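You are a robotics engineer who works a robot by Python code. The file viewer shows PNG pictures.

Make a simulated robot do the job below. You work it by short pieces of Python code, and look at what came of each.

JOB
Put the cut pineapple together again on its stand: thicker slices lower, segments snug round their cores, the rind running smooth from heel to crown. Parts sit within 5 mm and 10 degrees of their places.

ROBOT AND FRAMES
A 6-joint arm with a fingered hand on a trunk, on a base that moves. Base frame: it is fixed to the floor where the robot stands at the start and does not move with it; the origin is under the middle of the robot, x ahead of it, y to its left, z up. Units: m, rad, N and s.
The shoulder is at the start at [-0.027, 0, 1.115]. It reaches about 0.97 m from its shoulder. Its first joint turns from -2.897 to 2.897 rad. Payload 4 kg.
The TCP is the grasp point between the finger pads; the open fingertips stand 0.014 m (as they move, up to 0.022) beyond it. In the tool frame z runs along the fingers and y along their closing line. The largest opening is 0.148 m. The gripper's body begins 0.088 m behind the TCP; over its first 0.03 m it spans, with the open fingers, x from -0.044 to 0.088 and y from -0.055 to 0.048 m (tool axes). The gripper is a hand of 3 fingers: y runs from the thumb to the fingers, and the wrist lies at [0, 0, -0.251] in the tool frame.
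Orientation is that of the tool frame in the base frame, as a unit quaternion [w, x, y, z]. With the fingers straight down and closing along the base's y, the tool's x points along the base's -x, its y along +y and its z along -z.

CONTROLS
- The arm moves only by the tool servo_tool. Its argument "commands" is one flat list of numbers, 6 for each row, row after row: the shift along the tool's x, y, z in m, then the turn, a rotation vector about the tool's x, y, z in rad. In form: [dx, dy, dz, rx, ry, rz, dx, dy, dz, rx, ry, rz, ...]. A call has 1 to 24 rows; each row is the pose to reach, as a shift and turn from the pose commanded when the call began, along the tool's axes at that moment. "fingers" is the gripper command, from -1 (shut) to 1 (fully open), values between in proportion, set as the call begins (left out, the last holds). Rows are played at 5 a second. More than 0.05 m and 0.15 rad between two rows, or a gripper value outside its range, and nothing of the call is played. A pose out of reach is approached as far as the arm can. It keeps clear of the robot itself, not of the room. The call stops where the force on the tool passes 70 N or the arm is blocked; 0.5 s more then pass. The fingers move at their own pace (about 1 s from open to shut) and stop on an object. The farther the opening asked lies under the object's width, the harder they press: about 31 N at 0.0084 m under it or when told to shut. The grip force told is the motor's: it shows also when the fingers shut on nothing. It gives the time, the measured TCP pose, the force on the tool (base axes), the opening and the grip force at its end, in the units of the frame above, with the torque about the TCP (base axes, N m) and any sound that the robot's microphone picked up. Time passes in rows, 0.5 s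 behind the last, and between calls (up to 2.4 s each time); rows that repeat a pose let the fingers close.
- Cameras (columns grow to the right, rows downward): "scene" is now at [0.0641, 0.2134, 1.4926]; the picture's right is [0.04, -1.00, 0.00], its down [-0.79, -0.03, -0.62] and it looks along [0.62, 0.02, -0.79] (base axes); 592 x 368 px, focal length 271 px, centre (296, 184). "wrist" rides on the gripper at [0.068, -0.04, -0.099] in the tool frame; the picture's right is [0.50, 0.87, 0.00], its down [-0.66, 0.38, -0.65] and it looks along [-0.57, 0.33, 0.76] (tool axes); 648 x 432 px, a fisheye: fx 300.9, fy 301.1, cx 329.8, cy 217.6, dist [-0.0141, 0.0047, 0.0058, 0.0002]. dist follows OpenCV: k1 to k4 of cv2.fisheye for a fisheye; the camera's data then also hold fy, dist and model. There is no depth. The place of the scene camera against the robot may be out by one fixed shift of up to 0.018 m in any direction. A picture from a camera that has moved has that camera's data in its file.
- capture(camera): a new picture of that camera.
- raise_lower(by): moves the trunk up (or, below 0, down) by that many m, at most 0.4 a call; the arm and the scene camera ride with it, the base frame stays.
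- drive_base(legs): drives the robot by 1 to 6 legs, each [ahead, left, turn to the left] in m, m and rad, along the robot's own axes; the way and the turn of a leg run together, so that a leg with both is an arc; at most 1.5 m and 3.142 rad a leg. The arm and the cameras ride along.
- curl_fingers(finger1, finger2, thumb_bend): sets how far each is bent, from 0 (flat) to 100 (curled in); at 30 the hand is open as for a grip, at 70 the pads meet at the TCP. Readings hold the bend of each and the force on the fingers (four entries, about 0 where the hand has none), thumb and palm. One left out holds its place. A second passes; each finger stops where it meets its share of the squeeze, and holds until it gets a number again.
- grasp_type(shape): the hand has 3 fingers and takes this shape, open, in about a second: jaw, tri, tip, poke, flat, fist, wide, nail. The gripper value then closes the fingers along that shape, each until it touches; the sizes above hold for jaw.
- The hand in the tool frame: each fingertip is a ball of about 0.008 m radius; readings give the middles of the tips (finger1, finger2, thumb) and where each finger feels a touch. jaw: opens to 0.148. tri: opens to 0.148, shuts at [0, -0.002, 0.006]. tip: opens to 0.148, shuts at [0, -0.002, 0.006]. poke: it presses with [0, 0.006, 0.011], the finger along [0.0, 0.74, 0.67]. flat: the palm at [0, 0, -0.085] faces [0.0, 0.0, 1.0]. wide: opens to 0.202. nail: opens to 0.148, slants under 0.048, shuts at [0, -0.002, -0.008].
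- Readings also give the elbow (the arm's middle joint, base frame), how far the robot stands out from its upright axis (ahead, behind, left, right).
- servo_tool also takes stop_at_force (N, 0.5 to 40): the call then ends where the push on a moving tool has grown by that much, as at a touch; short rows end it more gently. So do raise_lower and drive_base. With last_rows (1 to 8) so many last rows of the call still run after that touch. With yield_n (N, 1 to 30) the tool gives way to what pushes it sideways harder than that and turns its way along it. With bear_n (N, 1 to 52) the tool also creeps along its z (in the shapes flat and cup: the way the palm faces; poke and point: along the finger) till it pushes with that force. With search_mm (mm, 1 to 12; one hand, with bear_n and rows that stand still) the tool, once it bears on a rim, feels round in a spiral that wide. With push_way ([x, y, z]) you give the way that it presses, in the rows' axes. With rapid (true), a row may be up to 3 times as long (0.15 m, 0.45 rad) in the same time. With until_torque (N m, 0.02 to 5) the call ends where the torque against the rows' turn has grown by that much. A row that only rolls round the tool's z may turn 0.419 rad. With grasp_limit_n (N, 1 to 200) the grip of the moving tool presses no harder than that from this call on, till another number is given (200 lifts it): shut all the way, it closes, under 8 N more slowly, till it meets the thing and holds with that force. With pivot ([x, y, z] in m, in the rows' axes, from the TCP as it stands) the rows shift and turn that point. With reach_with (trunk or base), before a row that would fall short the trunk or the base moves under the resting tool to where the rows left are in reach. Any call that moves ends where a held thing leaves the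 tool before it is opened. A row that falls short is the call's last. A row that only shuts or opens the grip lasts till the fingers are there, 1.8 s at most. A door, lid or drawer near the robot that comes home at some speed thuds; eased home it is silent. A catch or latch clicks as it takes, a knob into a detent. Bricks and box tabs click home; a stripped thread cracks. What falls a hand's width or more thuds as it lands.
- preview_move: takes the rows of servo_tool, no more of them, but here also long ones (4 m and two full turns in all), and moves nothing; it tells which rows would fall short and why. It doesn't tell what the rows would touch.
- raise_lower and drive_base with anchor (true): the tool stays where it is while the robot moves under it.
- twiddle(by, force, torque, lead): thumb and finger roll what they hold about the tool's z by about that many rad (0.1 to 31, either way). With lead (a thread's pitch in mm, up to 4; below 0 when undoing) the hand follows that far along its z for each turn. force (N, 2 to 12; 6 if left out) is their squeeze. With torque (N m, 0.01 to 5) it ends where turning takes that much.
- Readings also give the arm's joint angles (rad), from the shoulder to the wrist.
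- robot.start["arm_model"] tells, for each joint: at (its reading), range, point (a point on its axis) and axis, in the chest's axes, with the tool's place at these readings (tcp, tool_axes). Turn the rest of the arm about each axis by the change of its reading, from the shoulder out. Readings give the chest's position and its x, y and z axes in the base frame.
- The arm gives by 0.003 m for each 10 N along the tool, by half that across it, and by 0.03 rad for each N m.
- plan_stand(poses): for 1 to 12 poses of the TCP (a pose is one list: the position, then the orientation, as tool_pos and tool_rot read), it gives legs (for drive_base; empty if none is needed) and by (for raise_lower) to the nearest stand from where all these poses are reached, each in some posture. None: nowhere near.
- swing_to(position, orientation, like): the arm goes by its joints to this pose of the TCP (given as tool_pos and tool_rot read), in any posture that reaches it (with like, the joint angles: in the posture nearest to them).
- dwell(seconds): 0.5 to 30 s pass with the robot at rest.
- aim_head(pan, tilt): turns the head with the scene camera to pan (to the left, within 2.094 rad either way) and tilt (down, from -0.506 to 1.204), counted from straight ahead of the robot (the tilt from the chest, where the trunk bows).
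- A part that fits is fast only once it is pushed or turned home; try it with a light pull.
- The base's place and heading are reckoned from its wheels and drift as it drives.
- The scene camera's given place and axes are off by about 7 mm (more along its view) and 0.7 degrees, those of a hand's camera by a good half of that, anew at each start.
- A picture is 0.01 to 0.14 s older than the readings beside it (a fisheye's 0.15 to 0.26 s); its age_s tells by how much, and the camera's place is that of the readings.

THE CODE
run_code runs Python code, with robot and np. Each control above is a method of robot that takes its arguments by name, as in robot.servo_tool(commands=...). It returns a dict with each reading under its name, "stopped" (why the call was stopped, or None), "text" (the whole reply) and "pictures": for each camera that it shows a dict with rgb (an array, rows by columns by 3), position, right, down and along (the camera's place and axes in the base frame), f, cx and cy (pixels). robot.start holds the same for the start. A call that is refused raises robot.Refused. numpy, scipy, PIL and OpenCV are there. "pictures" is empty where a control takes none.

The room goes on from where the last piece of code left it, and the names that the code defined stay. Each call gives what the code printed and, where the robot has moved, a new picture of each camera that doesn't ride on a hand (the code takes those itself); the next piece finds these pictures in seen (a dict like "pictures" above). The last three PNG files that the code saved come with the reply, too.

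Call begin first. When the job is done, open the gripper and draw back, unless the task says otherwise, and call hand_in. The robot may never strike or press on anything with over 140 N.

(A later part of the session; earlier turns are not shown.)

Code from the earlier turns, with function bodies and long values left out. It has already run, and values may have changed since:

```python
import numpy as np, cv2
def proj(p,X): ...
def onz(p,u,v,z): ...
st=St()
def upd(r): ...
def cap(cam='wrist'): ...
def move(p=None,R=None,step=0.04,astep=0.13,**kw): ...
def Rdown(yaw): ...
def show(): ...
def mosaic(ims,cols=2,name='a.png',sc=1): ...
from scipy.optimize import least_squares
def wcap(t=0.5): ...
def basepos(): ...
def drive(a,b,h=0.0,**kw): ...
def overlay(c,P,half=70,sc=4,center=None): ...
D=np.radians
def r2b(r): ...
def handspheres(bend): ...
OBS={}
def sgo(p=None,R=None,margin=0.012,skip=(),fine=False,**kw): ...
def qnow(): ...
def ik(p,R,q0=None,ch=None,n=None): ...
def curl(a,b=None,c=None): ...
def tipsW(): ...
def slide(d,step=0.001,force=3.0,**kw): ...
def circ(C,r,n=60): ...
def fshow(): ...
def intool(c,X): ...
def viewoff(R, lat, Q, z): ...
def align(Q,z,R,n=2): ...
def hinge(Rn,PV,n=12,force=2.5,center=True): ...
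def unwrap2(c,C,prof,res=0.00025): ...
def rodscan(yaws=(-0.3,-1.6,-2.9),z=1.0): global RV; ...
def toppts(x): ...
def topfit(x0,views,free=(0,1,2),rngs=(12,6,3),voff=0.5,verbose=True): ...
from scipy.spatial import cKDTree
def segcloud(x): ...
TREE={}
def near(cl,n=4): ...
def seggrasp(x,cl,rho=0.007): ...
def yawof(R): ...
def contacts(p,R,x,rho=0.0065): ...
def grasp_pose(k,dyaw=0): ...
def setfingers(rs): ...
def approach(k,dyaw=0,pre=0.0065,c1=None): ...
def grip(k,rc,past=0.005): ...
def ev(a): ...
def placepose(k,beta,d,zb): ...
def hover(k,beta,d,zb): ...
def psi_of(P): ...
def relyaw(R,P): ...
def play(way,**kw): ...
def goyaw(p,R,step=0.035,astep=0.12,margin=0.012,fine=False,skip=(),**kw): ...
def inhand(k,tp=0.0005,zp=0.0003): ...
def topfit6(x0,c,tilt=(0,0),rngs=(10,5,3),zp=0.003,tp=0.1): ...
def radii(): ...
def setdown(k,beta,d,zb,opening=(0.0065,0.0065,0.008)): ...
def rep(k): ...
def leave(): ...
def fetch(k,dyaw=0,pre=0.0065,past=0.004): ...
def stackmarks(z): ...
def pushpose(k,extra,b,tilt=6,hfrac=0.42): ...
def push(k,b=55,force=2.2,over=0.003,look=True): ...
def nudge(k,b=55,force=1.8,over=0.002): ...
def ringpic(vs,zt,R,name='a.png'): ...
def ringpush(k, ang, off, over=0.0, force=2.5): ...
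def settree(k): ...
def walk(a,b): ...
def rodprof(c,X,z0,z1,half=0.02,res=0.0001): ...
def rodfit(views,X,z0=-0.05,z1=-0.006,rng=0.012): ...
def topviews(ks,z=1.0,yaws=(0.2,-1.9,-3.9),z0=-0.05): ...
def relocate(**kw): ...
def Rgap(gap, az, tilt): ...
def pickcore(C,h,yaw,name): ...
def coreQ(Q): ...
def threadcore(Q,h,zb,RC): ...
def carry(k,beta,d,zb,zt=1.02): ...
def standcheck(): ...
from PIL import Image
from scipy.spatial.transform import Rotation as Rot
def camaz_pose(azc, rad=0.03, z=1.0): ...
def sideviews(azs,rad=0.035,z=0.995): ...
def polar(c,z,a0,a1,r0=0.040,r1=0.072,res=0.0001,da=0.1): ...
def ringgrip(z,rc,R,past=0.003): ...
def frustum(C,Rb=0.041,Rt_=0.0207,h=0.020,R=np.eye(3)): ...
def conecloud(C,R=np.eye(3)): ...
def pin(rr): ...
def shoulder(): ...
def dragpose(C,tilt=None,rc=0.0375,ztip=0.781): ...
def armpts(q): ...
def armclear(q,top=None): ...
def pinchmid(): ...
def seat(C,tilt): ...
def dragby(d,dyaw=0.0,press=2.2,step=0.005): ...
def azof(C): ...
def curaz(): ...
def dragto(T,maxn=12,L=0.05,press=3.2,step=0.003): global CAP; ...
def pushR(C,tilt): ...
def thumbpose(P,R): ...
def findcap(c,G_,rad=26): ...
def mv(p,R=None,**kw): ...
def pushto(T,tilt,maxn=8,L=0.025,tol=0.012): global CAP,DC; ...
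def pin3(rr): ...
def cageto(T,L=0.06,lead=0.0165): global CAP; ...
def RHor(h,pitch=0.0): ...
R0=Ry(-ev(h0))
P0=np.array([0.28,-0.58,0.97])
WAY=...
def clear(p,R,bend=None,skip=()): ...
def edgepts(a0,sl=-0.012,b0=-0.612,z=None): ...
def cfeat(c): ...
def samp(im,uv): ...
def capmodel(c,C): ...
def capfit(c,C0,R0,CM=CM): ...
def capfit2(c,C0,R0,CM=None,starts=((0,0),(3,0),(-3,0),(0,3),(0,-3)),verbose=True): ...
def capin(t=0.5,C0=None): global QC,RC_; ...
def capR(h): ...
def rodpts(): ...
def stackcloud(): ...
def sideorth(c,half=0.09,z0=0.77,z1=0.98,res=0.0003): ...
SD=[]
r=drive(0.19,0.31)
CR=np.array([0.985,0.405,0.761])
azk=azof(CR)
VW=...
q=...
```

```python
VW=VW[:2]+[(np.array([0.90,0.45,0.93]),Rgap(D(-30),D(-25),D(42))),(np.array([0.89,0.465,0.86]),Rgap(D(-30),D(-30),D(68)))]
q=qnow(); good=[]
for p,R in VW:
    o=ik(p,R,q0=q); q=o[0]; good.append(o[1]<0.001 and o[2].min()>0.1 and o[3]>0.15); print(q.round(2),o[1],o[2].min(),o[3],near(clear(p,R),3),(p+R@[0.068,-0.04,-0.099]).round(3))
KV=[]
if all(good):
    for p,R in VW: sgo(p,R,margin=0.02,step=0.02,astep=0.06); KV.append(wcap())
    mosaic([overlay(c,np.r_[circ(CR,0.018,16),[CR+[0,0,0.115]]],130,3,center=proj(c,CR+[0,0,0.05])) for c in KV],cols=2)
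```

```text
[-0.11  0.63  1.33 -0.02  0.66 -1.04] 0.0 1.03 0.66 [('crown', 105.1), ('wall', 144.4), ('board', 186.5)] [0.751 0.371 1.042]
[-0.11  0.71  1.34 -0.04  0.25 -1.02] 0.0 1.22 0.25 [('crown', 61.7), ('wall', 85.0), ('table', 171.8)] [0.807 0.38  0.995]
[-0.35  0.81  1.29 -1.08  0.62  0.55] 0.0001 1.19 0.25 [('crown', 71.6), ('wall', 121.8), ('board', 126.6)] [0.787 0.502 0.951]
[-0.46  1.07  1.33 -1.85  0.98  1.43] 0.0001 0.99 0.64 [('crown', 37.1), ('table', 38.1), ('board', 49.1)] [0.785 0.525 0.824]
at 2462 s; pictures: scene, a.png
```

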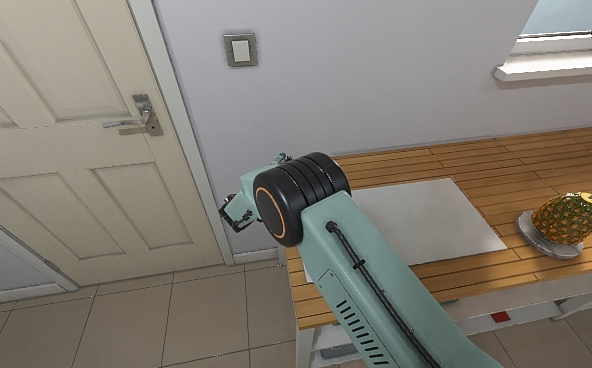

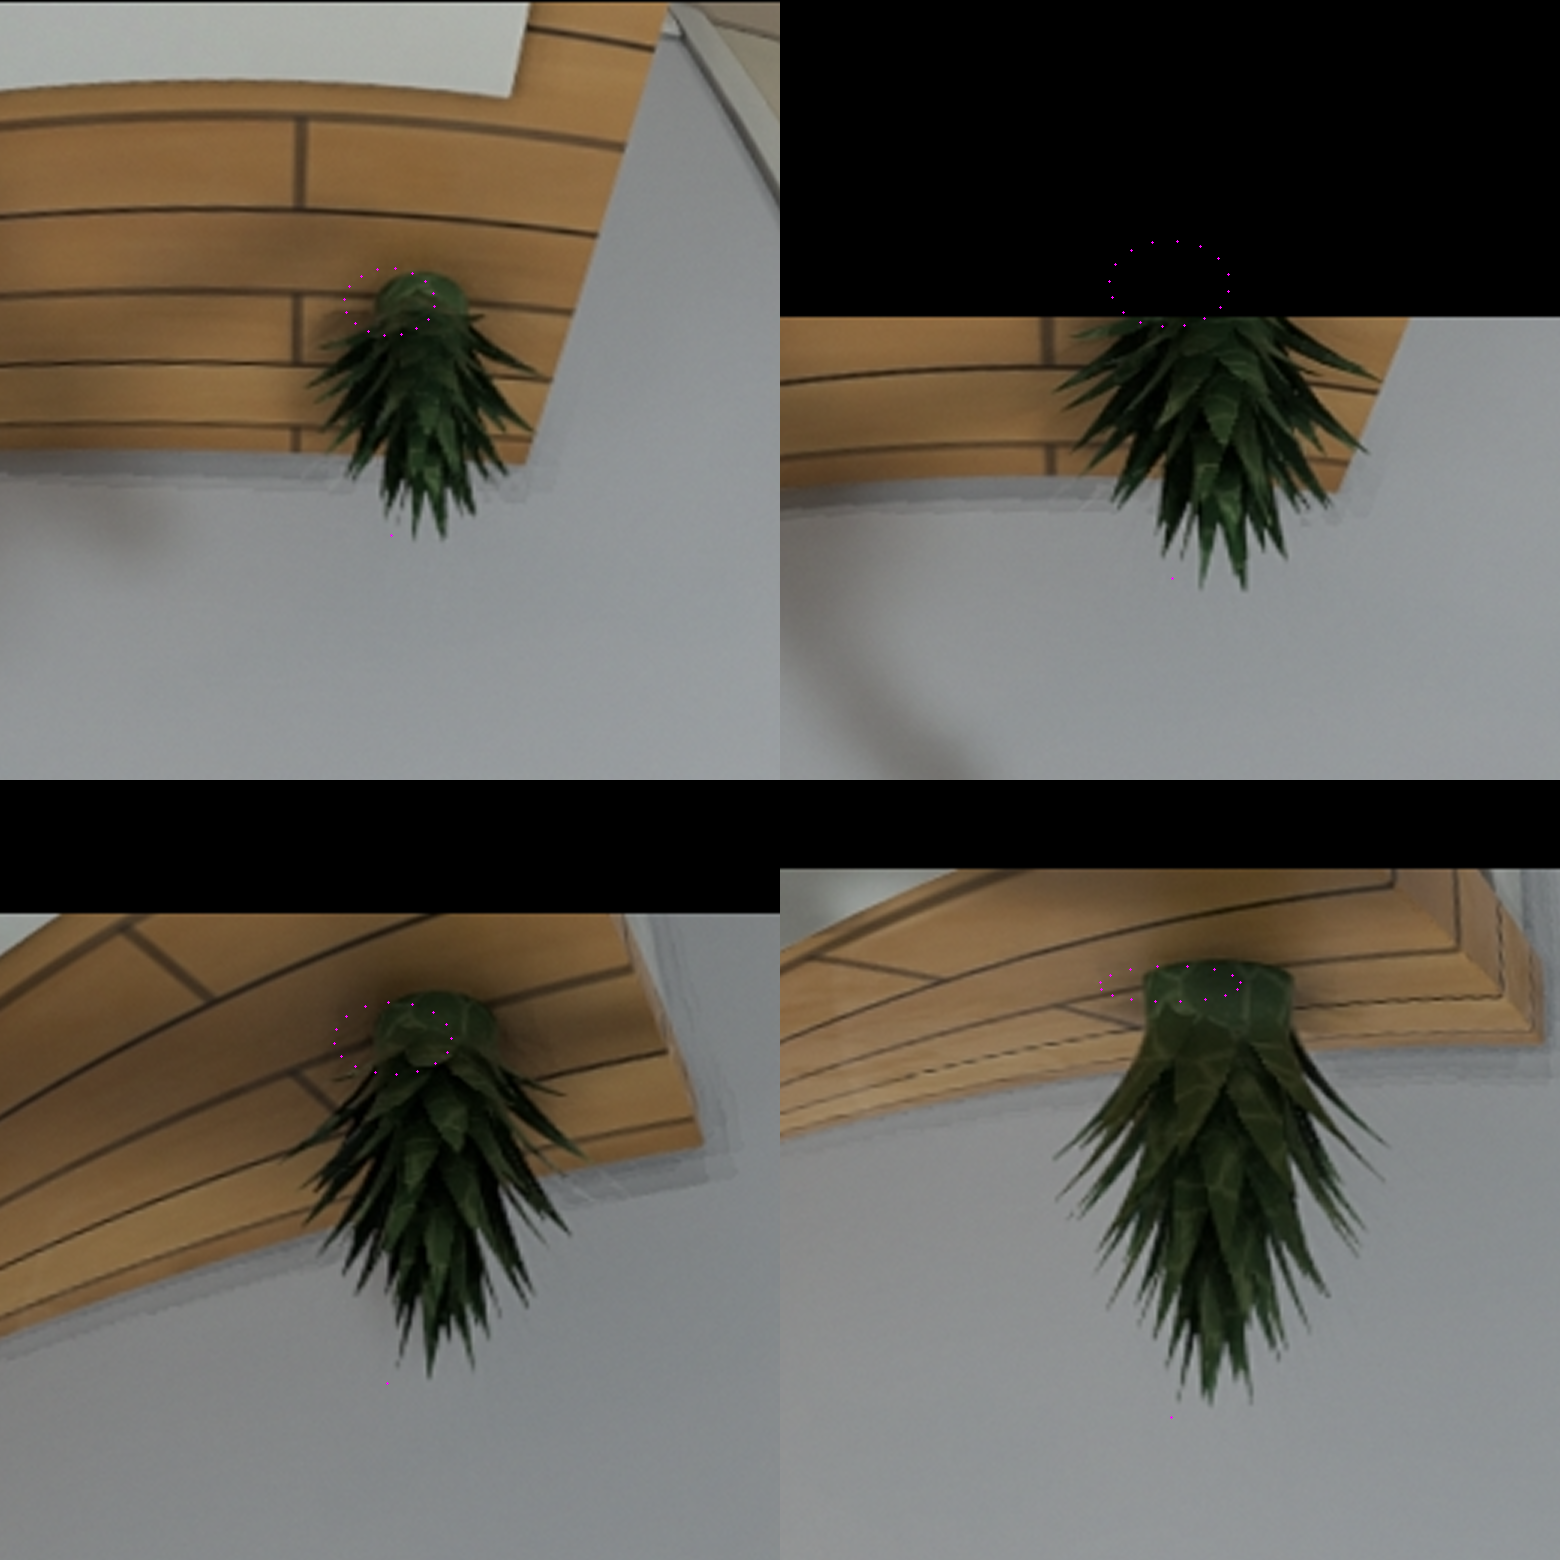

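```python
def darkf(c):
    if 'df' not in c:
        im=cv2.GaussianBlur(c['rgb'].astype(np.float32),(0,0),0.7); c['df']=(im[...,0]-im[...,1])/(im[...,0]+im[...,1]+10)
    return c['df']
def stempts(c,C,r=0.0195,taper=0.1,R=np.eye(3),hs=np.arange(0.002,0.013,0.002)):
    v=R.T@(c['position']-C); a0=np.arctan2(v[1],v[0]); A=a0+np.radians(np.arange(-75,76,7.5))
    N=np.c_[np.cos(A),np.sin(A),0*A]; P=N*r; Pn=N*(r+0.0007)+[0,0,-0.0007]
    for s in(1,-1):
        n=ev(a0+s*np.arccos(r/np.linalg.norm(v[:2]))); 
        P=np.r_[P,[n*(r-taper*h)+[0,0,h] for h in hs]]; Pn=np.r_[Pn,[n*(r-taper*h+0.001)+[0,0,h] for h in hs]]
    return P@R.T+C,Pn@R.T+C
def stemfit(views,C,r=0.0195,free=(0,1,2,3),rngs=(12,5,3)):
    x=np.r_[C,r]; free=list(free)
    for rng in rngs:
        E=[]
        for c in views:
            P,Pn=stempts(c,x[:3],x[3]); uv=proj(c,P); n=proj(c,Pn)-uv; n/=np.linalg.norm(n,axis=1)[:,None]
            t=np.arange(-rng,rng+0.01,0.25); S=np.array([samp(darkf(c),uv+n*tt) for tt in t]); G_=S[4:]-S[:-4]; j=G_.argmax(0)
            E.append((uv+n*t[j+2][:,None],n,G_.max(0)>0.03))
        def res(z):
            y=x.copy(); y[free]=z*1e-3
            return np.concatenate([((proj(c,stempts(c,y[:3],y[3])[0])-e)*n).sum(1)[m] for c,(e,n,m) in zip(views,E)])
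        so=least_squares(res,x[free]*1e3,loss='soft_l1',f_scale=0.5,diff_step=1e-5); x[free]=so.x*1e-3
    print('stem',x,'med px %.2f n %d'%(np.median(abs(so.fun)),len(so.fun))); return x
x=stemfit([KV[0],KV[2],KV[3]],CR+[0,0.012,0])
CR=x[:3].copy(); RST=x[3]
def sideorth2(c,C,half=0.06,z0=-0.01,z1=0.125,res=0.0002):
    n=np.r_[(C-c['position'])[:2],0]; n/=np.linalg.norm(n); rgt=np.cross(n,[0,0,1.0])
    U,Z=np.meshgrid(np.arange(-half,half,res),np.arange(z1,z0,-res)); X=C+U[...,None]*rgt+Z[...,None]*np.array([0,0,1.0])
    uv=proj(c,X).astype(np.float32); im=cv2.remap(c['rgb'],uv[...,0],uv[...,1],cv2.INTER_CUBIC); im=(255*(im/255.)**0.6).astype(np.uint8)
    for z in np.arange(0,z1,0.01): im[int((z1-z)/res),::10]=(255,0,255)
    for u in np.arange(-0.05,0.051,0.01): im[::10,int((u+half)/res)]=(255,0,255)
    return im
mosaic([sideorth2(KV[3],CR)]+[overlay(c,stempts(c,CR,RST)[0],55,6) for c in (KV[3],KV[2])],cols=3)
print([onz(KV[2],*(proj(KV[2],np.array([0.985,0.405,0.811]))+np.array(t)/3-130),0.761) for t in [(628,135),(700,362)]])
```

```text
stem [0.9864 0.4185 0.7617 0.0185] med px 0.27 n 93
[array([0.9588, 0.4859, 0.761 ]), array([1.0774, 0.4841, 0.761 ])]
at 2462 s; pictures: a.png
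```

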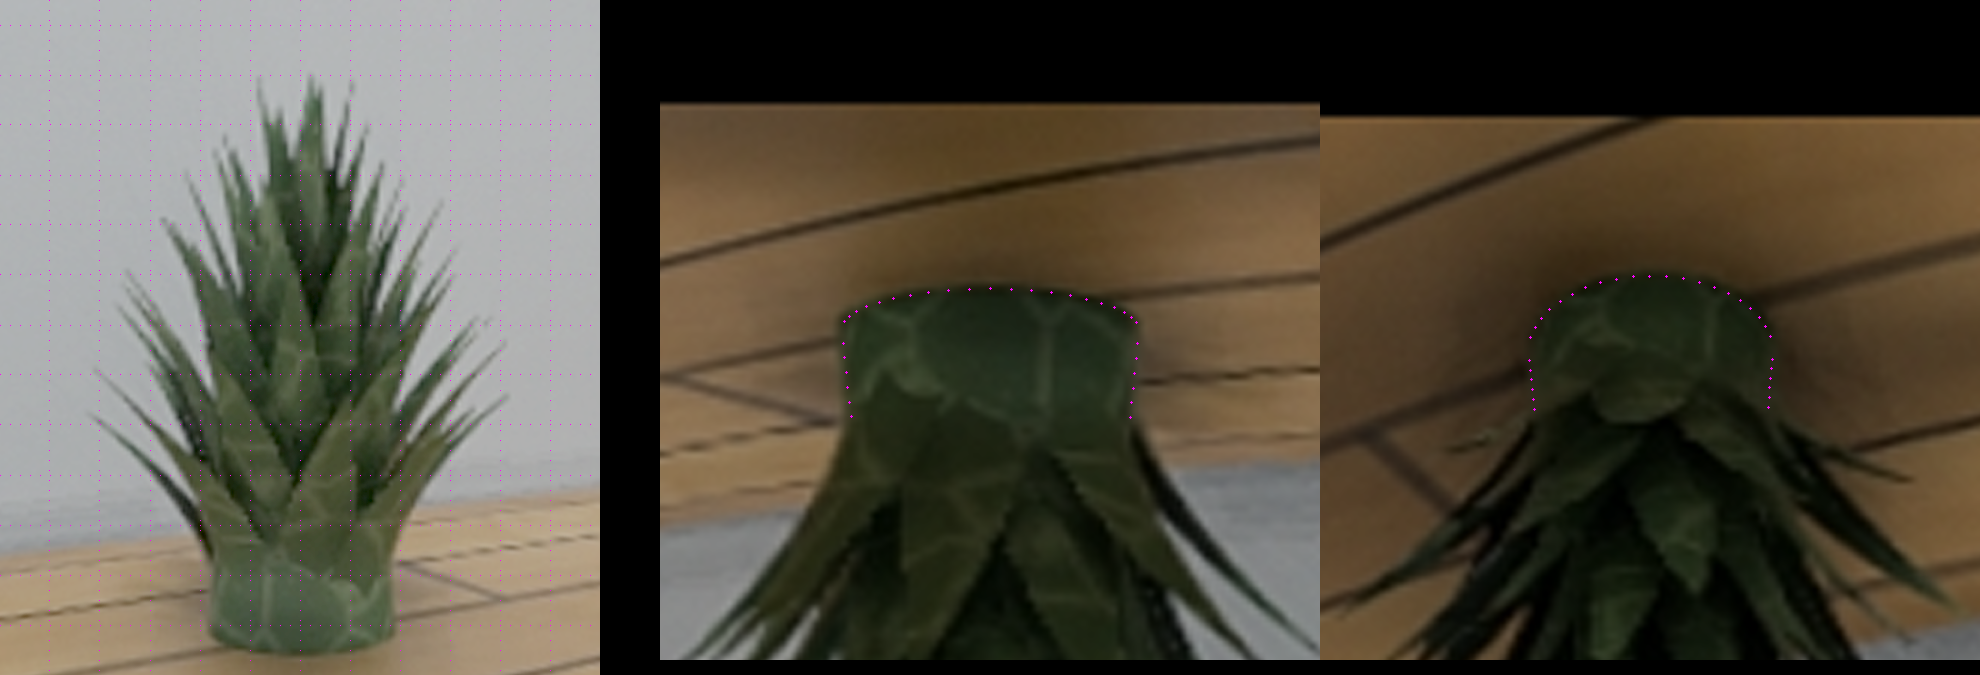

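```python
ENV=np.array([[0,.0185],[.013,.0173],[.021,.022],[.027,.026],[.042,.042],[.056,.042],[.07,.036],[.082,.028],[.092,.020],[.110,.010]])
def crowncloud(C): return np.concatenate([circ(C+[0,0,h],np.interp(h,ENV[:,0],ENV[:,1]),120) for h in np.arange(0,0.1101,0.001)]+[circ(C+[0,0,0.11],r,30) for r in (0.002,0.005,0.008)])
OBS.pop('crown',None); TREE['crown']=cKDTree(crowncloud(CR))
G1=D(-30); rk=0.0265; PVk=np.r_[np.cos(G1)*rk/2,np.sin(G1)*rk/2,0.006]
def parts(p,R,bend):
    S=handspheres(bend); P=p+S[:,:3]@R.T; d=TREE['crown'].query(P)[0]-S[:,3]; z=P[:,2]-S[:,3]-0.761
    return 'f1 %.1f f2 %.1f th %.1f body %.1f | table: fingers %.1f camera %.1f | wall %.1f'%(d[:15].min()*1e3,d[15:30].min()*1e3,d[30:45].min()*1e3,d[45:].min()*1e3,z[:45].min()*1e3,z[-2:].min()*1e3,(1.085-(P[:,0]+S[:,3]).max())*1e3)
for t in (40,45,50):
    RK=Rgap(G1,D(-25),D(t)); PK=CR+[0,0,0.013]-RK@PVk; b=r2b(0.034)
    print(t,PK,ik(PK,RK),parts(PK,RK,[b,0,b]))
    b=r2b(0.040); print('     up 8:',parts(PK+[0,0,0.008],RK,[b,0,b]))
```

```text
40 [0.9921 0.4158 0.7878] (array([-0.2447,  1.3831,  0.488 , -0.7473,  0.6911,  0.111 ]), 0.0001, array([2.44, 0.68, 0.45, 1.08, 1.14, 1.67]), 0.61) f1 3.4 f2 -5.2 th 3.4 body 10.3 | table: fingers 3.3 camera 32.5 | wall 14.8
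     up 8: f1 2.2 f2 2.8 th 2.2 body 16.7 | table: fingers 9.3 camera 40.5 | wall 14.8
45 [0.991  0.4163 0.7883] (array([-0.2596,  1.3314,  0.6457, -1.0003,  0.6087,  0.3712]), 0.0, array([2.43, 0.73, 0.61, 1.06, 1.12, 1.65]), 0.6) f1 3.8 f2 -5.8 th 3.9 body 16.7 | table: fingers 3.0 camera 21.1 | wall 22.6
     up 8: f1 3.6 f2 2.2 th 3.6 body 21.1 | table: fingers 8.9 camera 29.1 | wall 22.6
50 [0.9899 0.4168 0.7887] (array([-0.2735,  1.3116,  0.7415, -1.2595,  0.5855,  0.6323]), 0.0, array([2.43, 0.75, 0.71, 1.05, 1.11, 1.64]), 0.59) f1 3.9 f2 -5.4 th 3.9 body 23.3 | table: fingers 2.8 camera 9.5 | wall 30.9
     up 8: f1 4.5 f2 2.6 th 4.5 body 27.1 | table: fingers 8.5 camera 17.5 | wall 30.9
at 2462 s; pictures: none, as the robot has not moved
```

```python
hs=cap('scene'); d=hs['right']*(240-hs['cx'])+hs['down']*(50-hs['cy'])+hs['along']*hs['f']; print('light switch',hs['position']+d*(1.085-hs['position'][0])/d[0])
HK=D(-25); eK=ev(HK); RK=Rgap(G1,HK,D(46)); PK=CR+[0,0,0.013]-RK@PVk
b=r2b(0.040); curl(b,0,b); curl(b,0,b); fshow()
sgo(PK-eK*0.10+[0,0,0.05],RK,margin=0.008,step=0.015,astep=0.06)
sgo(PK-eK*0.07+[0,0,0.010],RK,margin=0.004,step=0.01,fine=True)
cK0=wcap(); x=stemfit([cK0,KV[0],KV[2]],CR,RST,free=(0,1,2),rngs=(6,3)); print(tipsW()); print(near(clear(st.p,st.R)))
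Image.fromarray(cv2.resize(cK0['rgb'],None,fx=2,fy=2)[::-1,::-1]).save('a.png')
```

```text
light switch [1.085  0.5441 1.2138]
bend [52.0, 1.0, 52.0] ff [0.0, 0.1, 0.1, 0.0, 0.0, 0.0] gf 0.0 F [-0.2708 -0.0818 -0.6   ] tips [[0.0359, 0.0205, 0.0059], [-0.0975, 0.056, -0.0138], [0.0002, -0.0412, 0.0064]] {}
stem [0.9874 0.4186 0.7604 0.0185] med px 0.29 n 92
[[0.9334 0.4844 0.778 ]
 [0.989  0.42   0.8876]
 [0.9036 0.4196 0.7781]]
[('crown', 6.6), ('board', 6.7), ('table', 9.0), ('wall', 87.3)]
at 2469 s; pictures: scene, a.png
```

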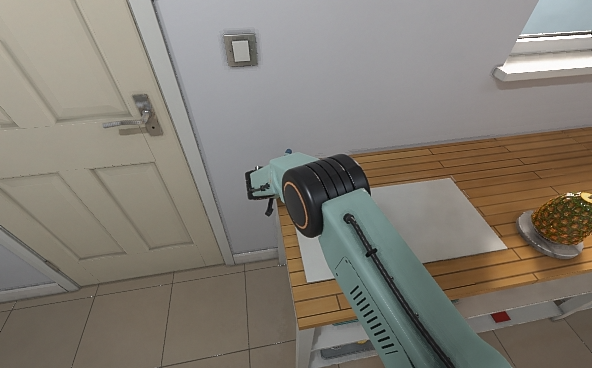

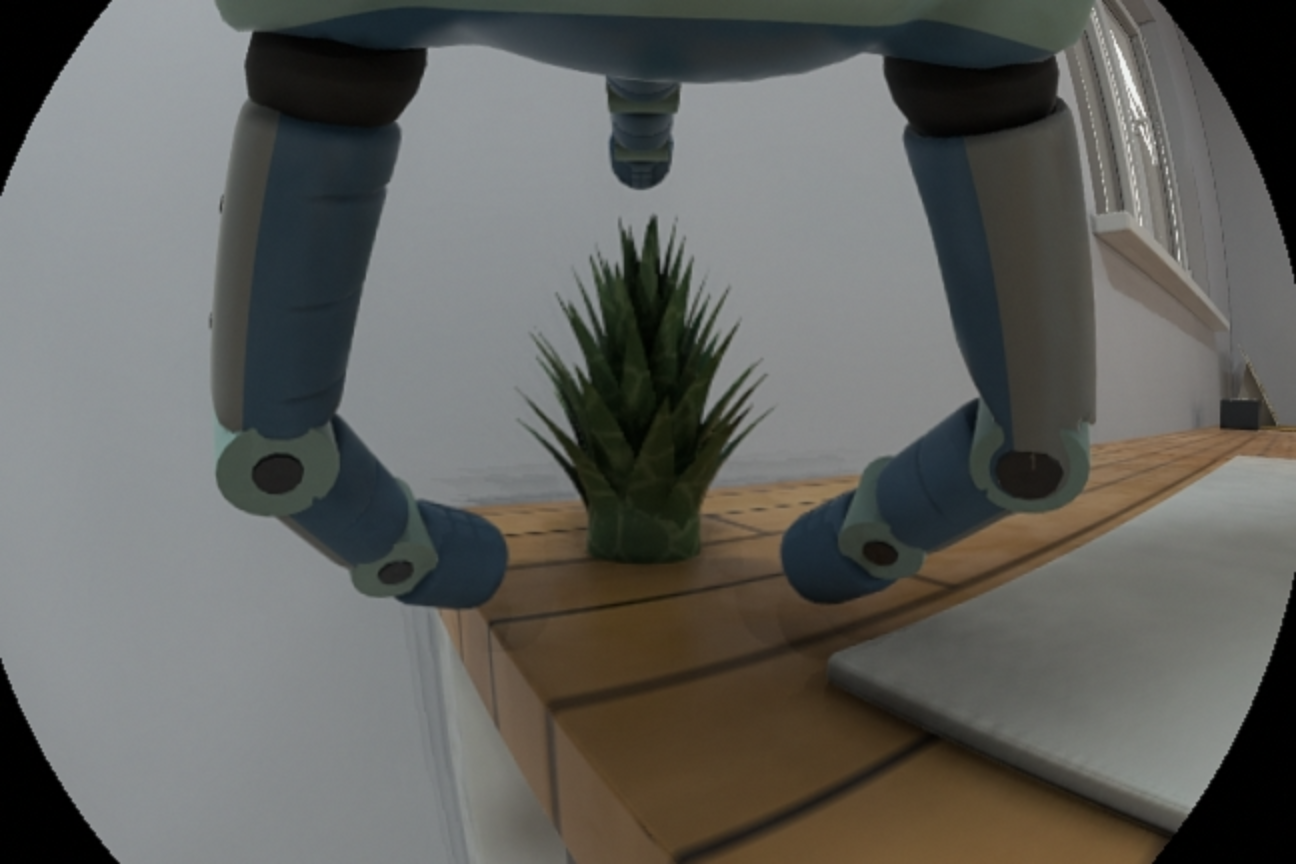

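```python
CR=np.array([0.9872,0.4186,0.7608]); TREE['crown']=cKDTree(crowncloud(CR)); PK=CR+[0,0,0.013]-RK@PVk
ims=[]
def crop(c,X,half=150,sc=2): return (255*(overlay(c,X,half,sc,center=proj(c,X.mean(0)+[0,0,0.04]))[::-1,::-1]/255.)**0.7).astype(np.uint8)
for back in (0.04,0.018,0.0):
    r=slide(PK-eK*back+[0,0,0.009]-st.p,step=0.002,force=2.0); c=wcap(); x=stemfit([c],CR,RST,free=(0,1),rngs=(8,3)); print(r['stopped'],((x[:3]-CR)*1e3).round(1),st.r['finger forces'])
    ims.append(crop(c,stempts(c,CR,RST)[0]))
    if r['stopped'] or np.linalg.norm(x[:2]-CR[:2])>0.004: break
mosaic(ims,cols=3); print(tipsW())
```

```text
stem [0.9874 0.4189 0.7608 0.0185] med px 0.19 n 31
None [0.2 0.3 0. ] [0.1, 0.1, 0.0, 0.1, 0.1, 0.0]
stem [0.9872 0.4182 0.7608 0.0185] med px 0.25 n 24
None [ 0.  -0.4  0. ] [0.1, 0.1, 0.0, 0.1, 0.1, 0.1]
stem [0.9867 0.4181 0.7608 0.0185] med px 0.30 n 22
None [-0.5 -0.5  0. ] [0.0, 0.0, 0.0, 0.0, 0.0, 0.0]
[[0.9974 0.4535 0.7771]
 [1.0535 0.3888 0.8864]
 [0.9678 0.3887 0.7771]]
at 2479 s; pictures: scene, a.png
```

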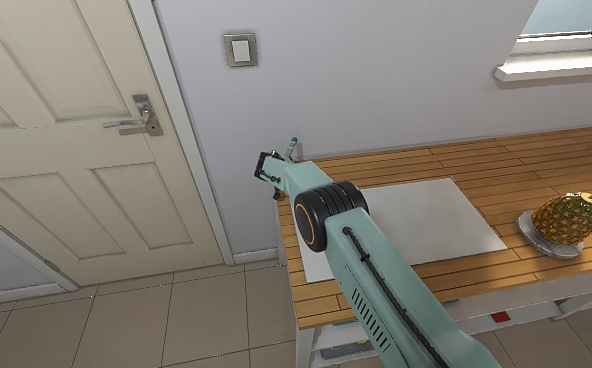

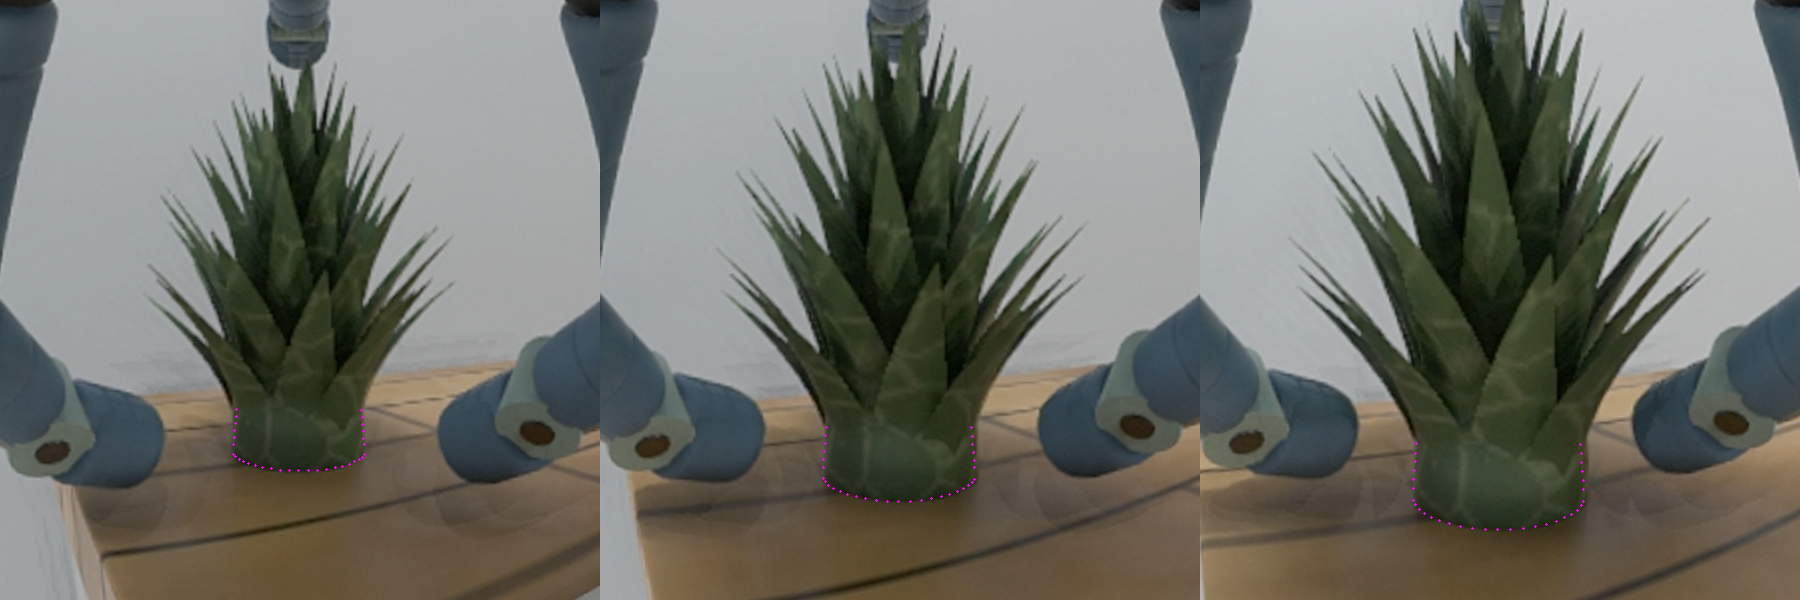

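```python
def pk(r_): return upd(robot.curl_fingers(finger1=float(r2b(r_)),thumb_bend=float(r2b(r_))))
pk(0.0345); print(tipsW())
r=slide(PK+[0,0,0.001]-st.p,step=0.001,force=1.8); print(r['stopped'],r['finger forces'],r.get('touch')); print(tipsW())
cK1=wcap(); x=stemfit([cK1],CR,RST,free=(0,1),rngs=(8,3)); print(((x[:3]-CR)*1e3).round(1))
T=tipsW(); m=(T[0]+T[2])/2; print('mid - stem mm',((m-x[:3])*1e3).round(1),'along',((m-x[:3])@eK*1e3).round(1))
mosaic([crop(cK1,stempts(cK1,CR,RST)[0],190,2)],cols=1)
```

```text
[[0.9978 0.449  0.7791]
 [1.0535 0.3888 0.8864]
 [0.9709 0.3917 0.7792]]
None [0.0, 1.1, 0.0, 0.0, 0.0, 0.0] [None, [-0.044, 0.0249, -0.0673], None]
[[0.9985 0.4479 0.7722]
 [1.0542 0.3872 0.8788]
 [0.9714 0.3907 0.7723]]
stem [0.988  0.4173 0.7608 0.0185] med px 0.38 n 26
[ 0.8 -1.3  0. ]
mid - stem mm [-3.1  1.9 11.6] along -3.6
at 2482 s; pictures: scene, a.png
```

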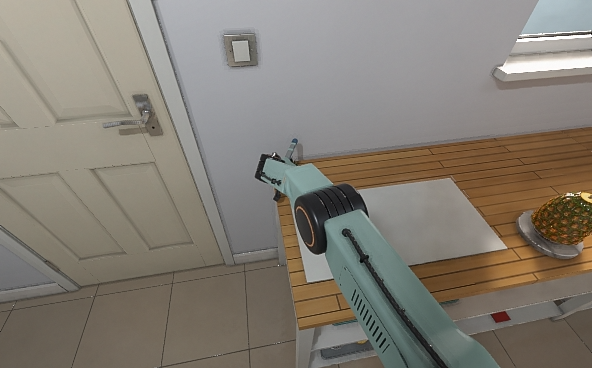

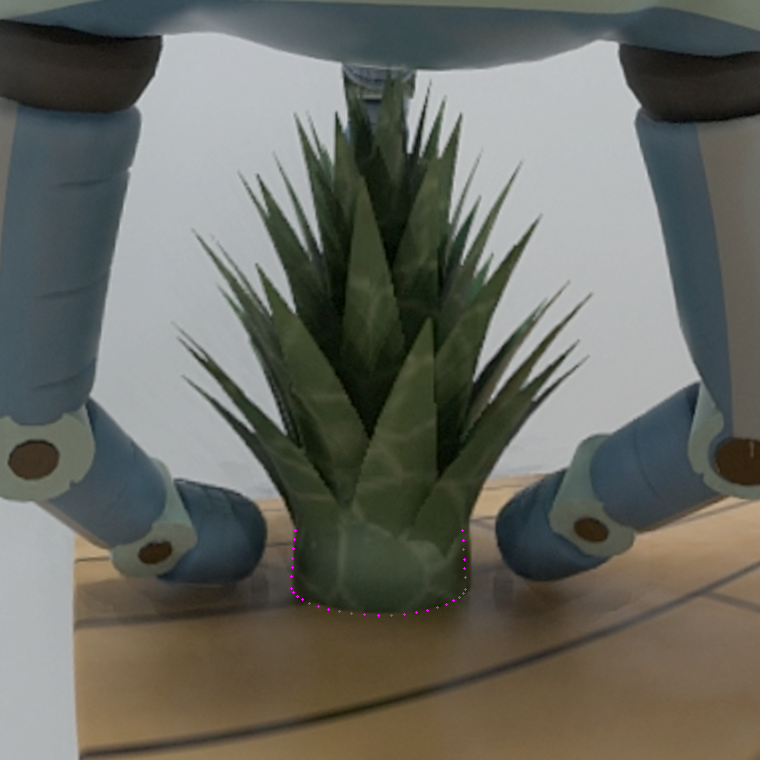

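```python
print('top touch rel. crown mm',((st.p+st.R@np.array([-0.044,0.0249,-0.0673])-CR)*1e3).round(1))
pk(0.029); fshow()
pk(0.0235); fshow()
cK2=wcap(); x=stemfit([cK2],CR,RST,free=(0,1),rngs=(8,3)); print(((x[:3]-CR)*1e3).round(1))
QK=intool(cK2,x[:3]); RKt=cK2['tR2'].T.copy(); print(QK); T=tipsW(); print('mid - stem mm',(((T[0]+T[2])/2-x[:3])*1e3).round(1))
ff=st.r['finger forces']; ims=[cK2['rgb'][::-1,::-1]]
if min(ff[0],ff[4])>2.0:
    TREE.pop('crown'); r=move(st.p+[0,0,0.005],step=0.001); print(r['stopped']); cK3=wcap(1.0); fshow(); ims.append(cK3['rgb'][::-1,::-1])
mosaic([(255*(i/255.)**0.7).astype(np.uint8)[:, 130:530] for i in ims],cols=2,sc=2)
```

```text
top touch rel. crown mm [ -6.9   2.8 111.8]
bend [58.0, 0.0, 58.0] ff [0.4, 0.5, 0.0, 0.1, 0.0, 0.0] gf 0.7 F [ 0.1798  1.6055 -0.3   ] tips [[0.026, 0.0152, 0.0064], [-0.0976, 0.0581, -0.0152], [-0.0002, -0.03, 0.0062]] {'touch': [[0.0217, 0.0106, 0.0026], [-0.0432, 0.0249, -0.067], None]}
bend [58.0, 0.0, 59.0] ff [3.5, 4.4, 0.0, 0.1, 3.1, 0.0] gf 5.4 F [0.7178 0.0691 2.1   ] tips [[0.027, 0.0125, 0.0055], [-0.0964, 0.0583, -0.0141], [-0.0005, -0.0272, 0.0051]] {'touch': [[0.0231, 0.0083, 0.0038], [-0.0457, 0.027, -0.0616], [0.0039, -0.023, 0.0033]]}
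stem [0.9853 0.4177 0.7608 0.0185] med px 0.22 n 20
[-1.9 -0.9  0. ]
[ 0.0209 -0.0128  0.0153]
mid - stem mm [ 1.6  2.  14.2]
None
bend [59.0, 0.0, 61.0] ff [2.6, 0.1, 0.1, 0.0, 2.6, 0.0] gf 3.0 F [-0.189  -0.3526 -0.1   ] tips [[0.0257, 0.0124, 0.0064], [-0.0976, 0.057, -0.0149], [0.0011, -0.0275, 0.007]] {'touch': [[0.0225, 0.0074, 0.006], None, [0.0038, -0.0222, 0.0055]]}
at 2488 s; pictures: scene, a.png
```

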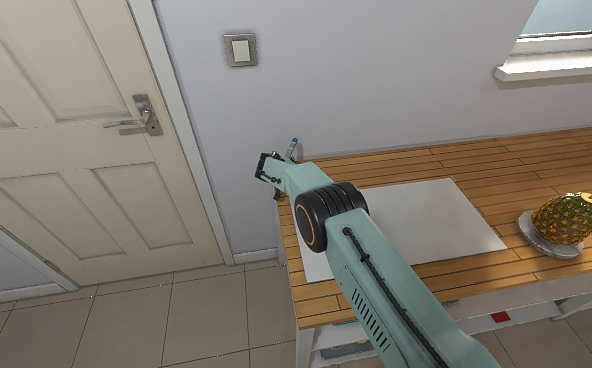

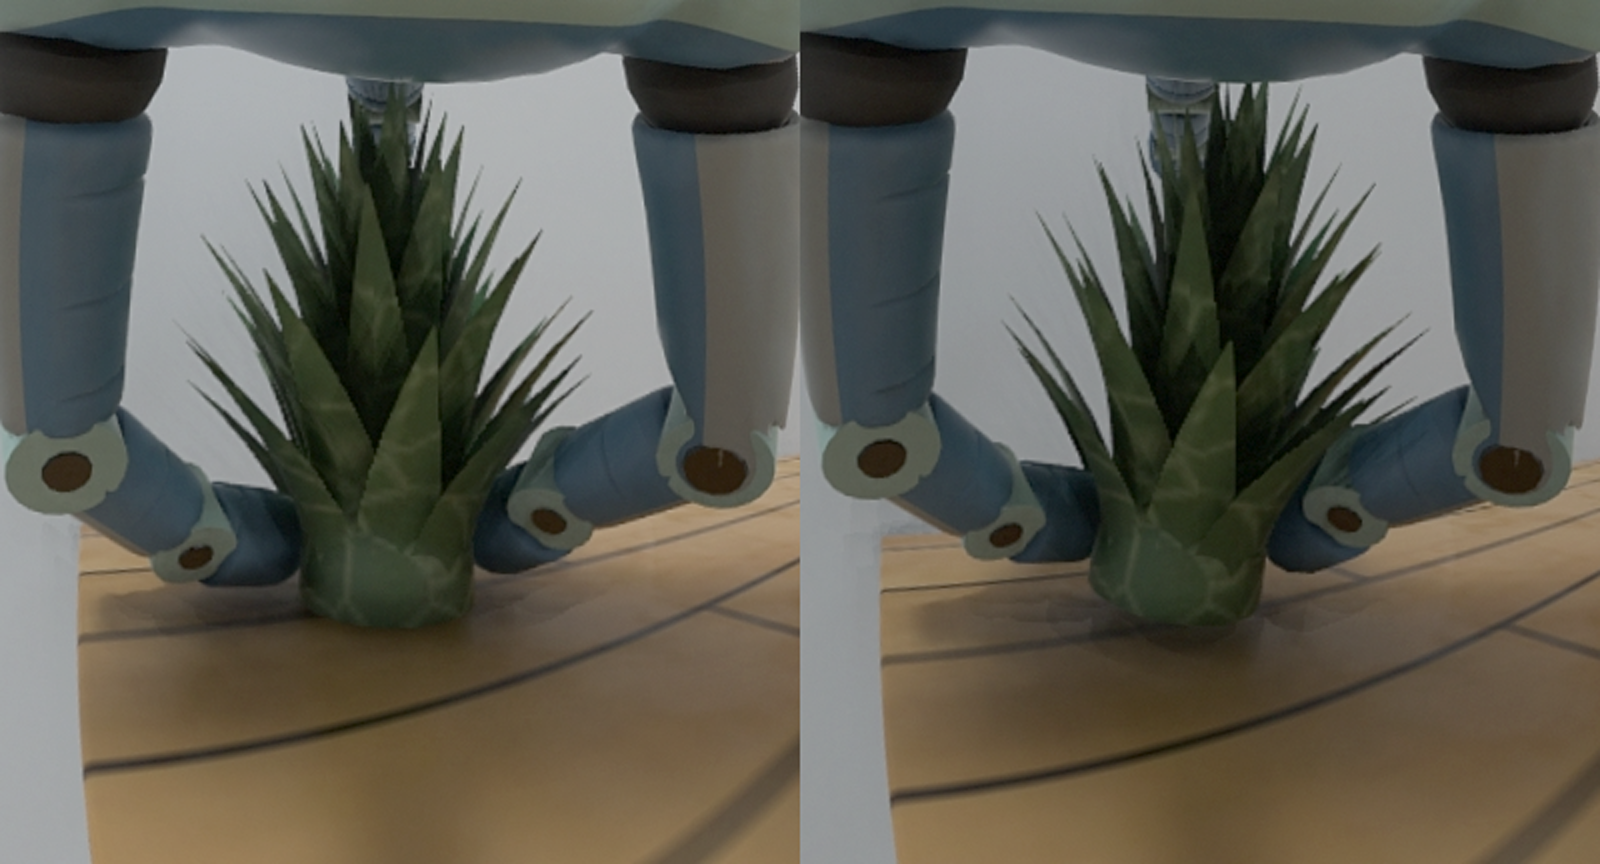

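```python
def gray(c): return (255*(c['rgb'].astype(np.float32).mean(-1)/255)**0.6).clip(0,255).astype(np.uint8)
def crownmodel(c,C):
    n=np.r_[(C-c['position'])[:2],0]; n/=np.linalg.norm(n); rgt=np.cross(n,[0,0,1.0]); P=[];UV=[]
    hull=cv2.convexHull(proj(c,crowncloud(C)[120*16:120*98]).astype(np.int32)); M=np.zeros((432,648),np.uint8); cv2.fillConvexPoly(M,hull,255); M=cv2.dilate(M,np.ones((5,5),np.uint8))
    pts=cv2.goodFeaturesToTrack(gray(c),150,0.01,5,mask=M,blockSize=5)[:,0]
    for u,v in pts:
        d=onz(c,u,v,c['position'][2]+0.05)-c['position']; d/=np.linalg.norm(d); d*=np.sign(d@n)
        X=c['position']+d*((C-c['position'])@n)/(d@n); lat=(X-C)@rgt
        dep=np.sqrt(max(0,0.024**2-lat**2)); X=c['position']+d*((C-c['position'])@n-dep)/(d@n)
        P.append(X-C); UV.append((u,v))
    return np.array(P),np.array(UV,np.float32),gray(c)
xk=stemfit([cK1],CR,RST,free=(0,1),rngs=(8,3)); KM=crownmodel(cK1,xk[:3]); print(len(KM[0]))
def crownfit(c,C0,R0,verbose=True):
    P,UV,g0=KM; C,R=C0.copy(),R0.copy()
    for it in range(4):
        pred=proj(c,P@R.T+C).astype(np.float32); H,_=cv2.findHomography(UV,pred,0); g0w=cv2.warpPerspective(g0,H,(648,432)); uvw=cv2.perspectiveTransform(UV[None],H)[0]
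        q,s,e=cv2.calcOpticalFlowPyrLK(g0w,gray(c),uvw[:,None],None,winSize=(15,15),maxLevel=2 if it<2 else 1); q=q[:,0]; m=s[:,0]>0
        Ps,Pn=stempts(c,C,RST,R=R); uv=proj(c,Ps); n=proj(c,Pn)-uv; n/=np.linalg.norm(n,axis=1)[:,None]; Ls=(Ps-C)@R; rng=7 if it<2 else 3
        t=np.arange(-rng,rng+0.01,0.25); f=darkf(c) if STEMF=='hue' else gray(c)/255.; S=np.array([samp(f,uv+n*tt) for tt in t]); G_=S[4:]-S[:-4]; j=G_.argmax(0); es=uv+n*t[j+2][:,None]; ms=(G_.max(0)>0.03)&(Ls[:,2]<0.007)
        def pose(x): return C+x[:3]*1e-3,Rot.from_rotvec(x[3:]*0.02).as_matrix()@R
        def res(z):
            C2,R2=pose(z-100); return np.r_[((proj(c,P[m]@R2.T+C2)-q[m])*0.5).ravel(),((proj(c,Ls@R2.T+C2)-es)*n).sum(1)[ms]*1.5]
        so=least_squares(res,np.full(6,100.),loss='cauchy' if it>1 else 'soft_l1',f_scale=0.7,diff_step=1e-4); C,R=pose(so.x-100)
    if verbose: print('crown base',C,'tilt deg (along, left)',np.degrees([R[:,2]@ev(curaz()),R[:,2]@ev(curaz()+np.pi/2)]).round(1),'med %.2f'%np.median(abs(so.fun)),'stem pts',ms.sum(),'in tool',(intool(c,C)*1e3).round(1))
    return C,R
STEMF='hue'
C_,R_=crownfit(cK2,xk[:3],np.eye(3))
Rg=Rot.from_rotvec(eK*D(9)).as_matrix(); C_,R_=crownfit(cK3,xk[:3]+[0,0.002,0.004],Rg)
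QK=intool(cK3,C_); RKt=cK3['tR2'].T@R_
def crownin(t=0.5):
    global QK,RKt
    c=wcap(t); C,R=crownfit(c,c['tp2']+c['tR2']@QK,c['tR2']@RKt); QK=intool(c,C); RKt=c['tR2'].T@R; ff=st.r['finger forces']; print('    ff',ff[0],ff[1],ff[4]); return c,C,R
def kpic(c,C,R): return crop(c,np.r_[circ([0,0,0],RST,30),[[0,0,h] for h in np.arange(0,0.111,0.005)]]@R.T+C,190,2)
pk(0.0215); c,C_,R_=crownin()
r=move(st.p+[0,0,0.003],step=0.001); c,C_,R_=crownin(); c,C_,R_=crownin(3.0); fshow()
mosaic([kpic(c,C_,R_)],cols=1)
```

```text
stem [0.988  0.4173 0.7608 0.0185] med px 0.38 n 26
150
crown base [0.9868 0.4182 0.7609] tilt deg (along, left) [-0.1 -0.4] med 0.47 stem pts 19 in tool [ 20.8 -11.4  16.1]
crown base [0.9864 0.4202 0.767 ] tilt deg (along, left) [-4.8 -7.5] med 2.24 stem pts 18 in tool [ 21.  -10.3  12.6]
crown base [0.9873 0.4253 0.7643] tilt deg (along, left) [ 4.2 -3.6] med 2.78 stem pts 11 in tool [26.  -7.3 13.5]
    ff 6.7 2.5 7.0
crown base [0.9874 0.4222 0.7684] tilt deg (along, left) [2.4 0.6] med 2.41 stem pts 21 in tool [23.5 -9.5 14.3]
    ff 6.7 2.5 7.0
crown base [0.9873 0.4211 0.7683] tilt deg (along, left) [2.3 1.4] med 2.50 stem pts 22 in tool [ 22.8 -10.3  14.6]
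    ff 6.7 2.5 7.0
bend [58.0, 6.0, 61.0] ff [6.7, 2.5, 0.1, 0.0, 7.0, 0.1] gf 7.7 F [-0.1699  0.318  -0.9   ] tips [[0.0249, 0.0155, 0.0069], [-0.0944, 0.0541, -0.0114], [0.0009, -0.0211, 0.0038]] {'touch': [[0.0225, 0.0117, 0.0062], [-0.0446, 0.0271, -0.0664], [0.0029, -0.0165, 0.0024]]}
at 2494 s; pictures: scene, a.png
```

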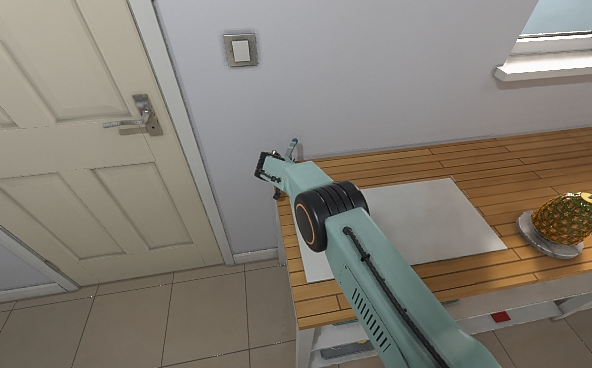

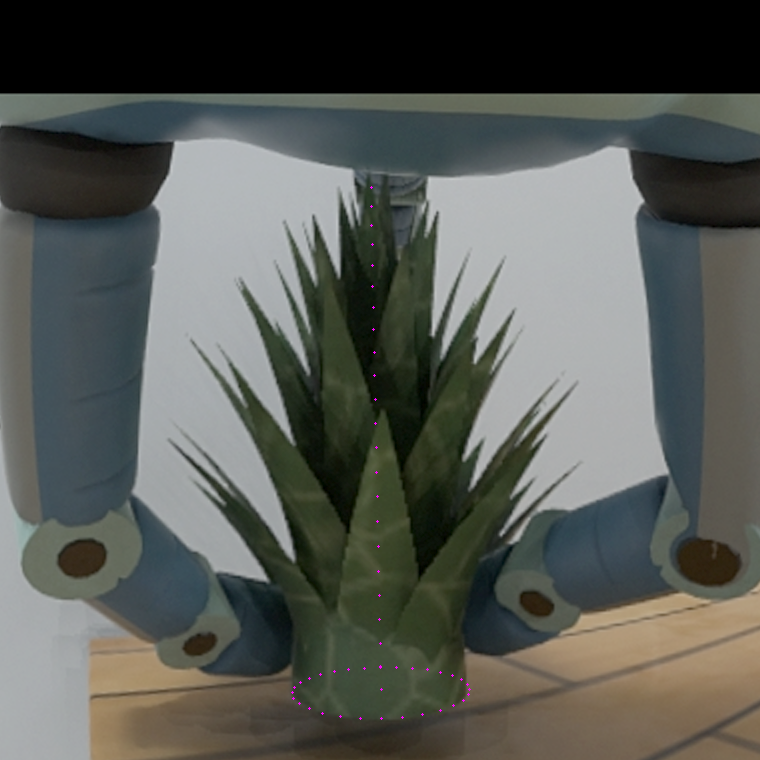

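```python
def stemfit5(c,C0,R0,feat='hue',rngs=(6,3,2.5),tp=4.0):
    C,R=C0.copy(),R0.copy(); f=darkf(c) if feat=='hue' else cv2.GaussianBlur(gray(c).astype(np.float32),(0,0),0.6)/255
    for rng in rngs:
        Ps,Pn=stempts(c,C,RST,R=R,hs=np.arange(0.001,0.006,0.001)); uv=proj(c,Ps); n=proj(c,Pn)-uv; n/=np.linalg.norm(n,axis=1)[:,None]; Ls=(Ps-C)@R
        t=np.arange(-rng,rng+0.01,0.1); S=np.array([samp(f,uv+n*tt) for tt in t]); G_=S[10:]-S[:-10]; j=G_.argmax(0); es=uv+n*t[j+5][:,None]; ms=G_.max(0)>0.025
        def pose(x): return C+x[:3]*1e-3,Rot.from_rotvec(np.r_[x[3:],0]*D(1)).as_matrix()@R
        def res(z):
            C2,R2=pose(z-100); return np.r_[((proj(c,Ls@R2.T+C2)-es)*n).sum(1)[ms]/0.25,np.degrees((R2[:,2]-R0[:,2])[:2])/tp]
        so=least_squares(res,np.full(5,100.),loss='soft_l1',diff_step=1e-4); C,R=pose(so.x-100)
    print('stem5',C,'tilt (along,left)',np.degrees([R[:,2]@ev(curaz()),R[:,2]@ev(curaz()+np.pi/2)]).round(1),'n',ms.sum(),'med %.2f'%(np.median(abs(so.fun))*0.25),'tool',(intool(c,C)*1e3).round(1)); return C,R
stemfit5(cK1,xk[:3],np.eye(3)); Cs,Rs_=stemfit5(c,C_,R_)
cKR=c; KM=crownmodel(c,C_); QK=intool(c,C_); RKt=c['tR2'].T.copy(); QK0=QK.copy()
kw=dict(step=0.012,astep=0.04)
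sgo(st.p+[-0.005,0,0.03],margin=0.0,step=0.005)
sgo(np.array([0.83,0.36,0.835]),RK,margin=0.015,**kw)
c,C_,R_=crownin(); STEMF='gray'; stemfit5(c,C_,R_,'gray'); fshow()
mosaic([kpic(c,C_,R_)],cols=1)
```

```text
stem5 [0.9898 0.4163 0.7594] tilt (along,left) [2.4 0.3] n 26 med 0.38 tool [ 19.8 -11.6  19.2]
stem5 [0.9909 0.42   0.7676] tilt (along,left) [-0.8 -0.4] n 31 med 0.22 tool [21.3 -8.8 17.7]
crown base [0.8265 0.3641 0.8064] tilt deg (along, left) [-0.3 -0.6] med 0.26 stem pts 26 in tool [21.6 -9.6 16. ]
    ff 7.1 2.5 7.1
stem5 [0.8253 0.3656 0.8046] tilt (along,left) [ 4.4 -7.8] n 30 med 0.47 tool [ 24.1 -10.1  16. ]
bend [58.0, 6.0, 61.0] ff [7.1, 2.5, 0.0, 0.0, 7.1, 0.0] gf 8.2 F [ 0.636   0.3399 -0.4   ] tips [[0.0249, 0.0155, 0.0069], [-0.0944, 0.0541, -0.0114], [0.0009, -0.0211, 0.0038]] {'touch': [[0.0217, 0.0128, 0.0061], [-0.0454, 0.027, -0.0664], [0.0035, -0.0168, 0.003]]}
at 2500 s; pictures: scene, a.png
```

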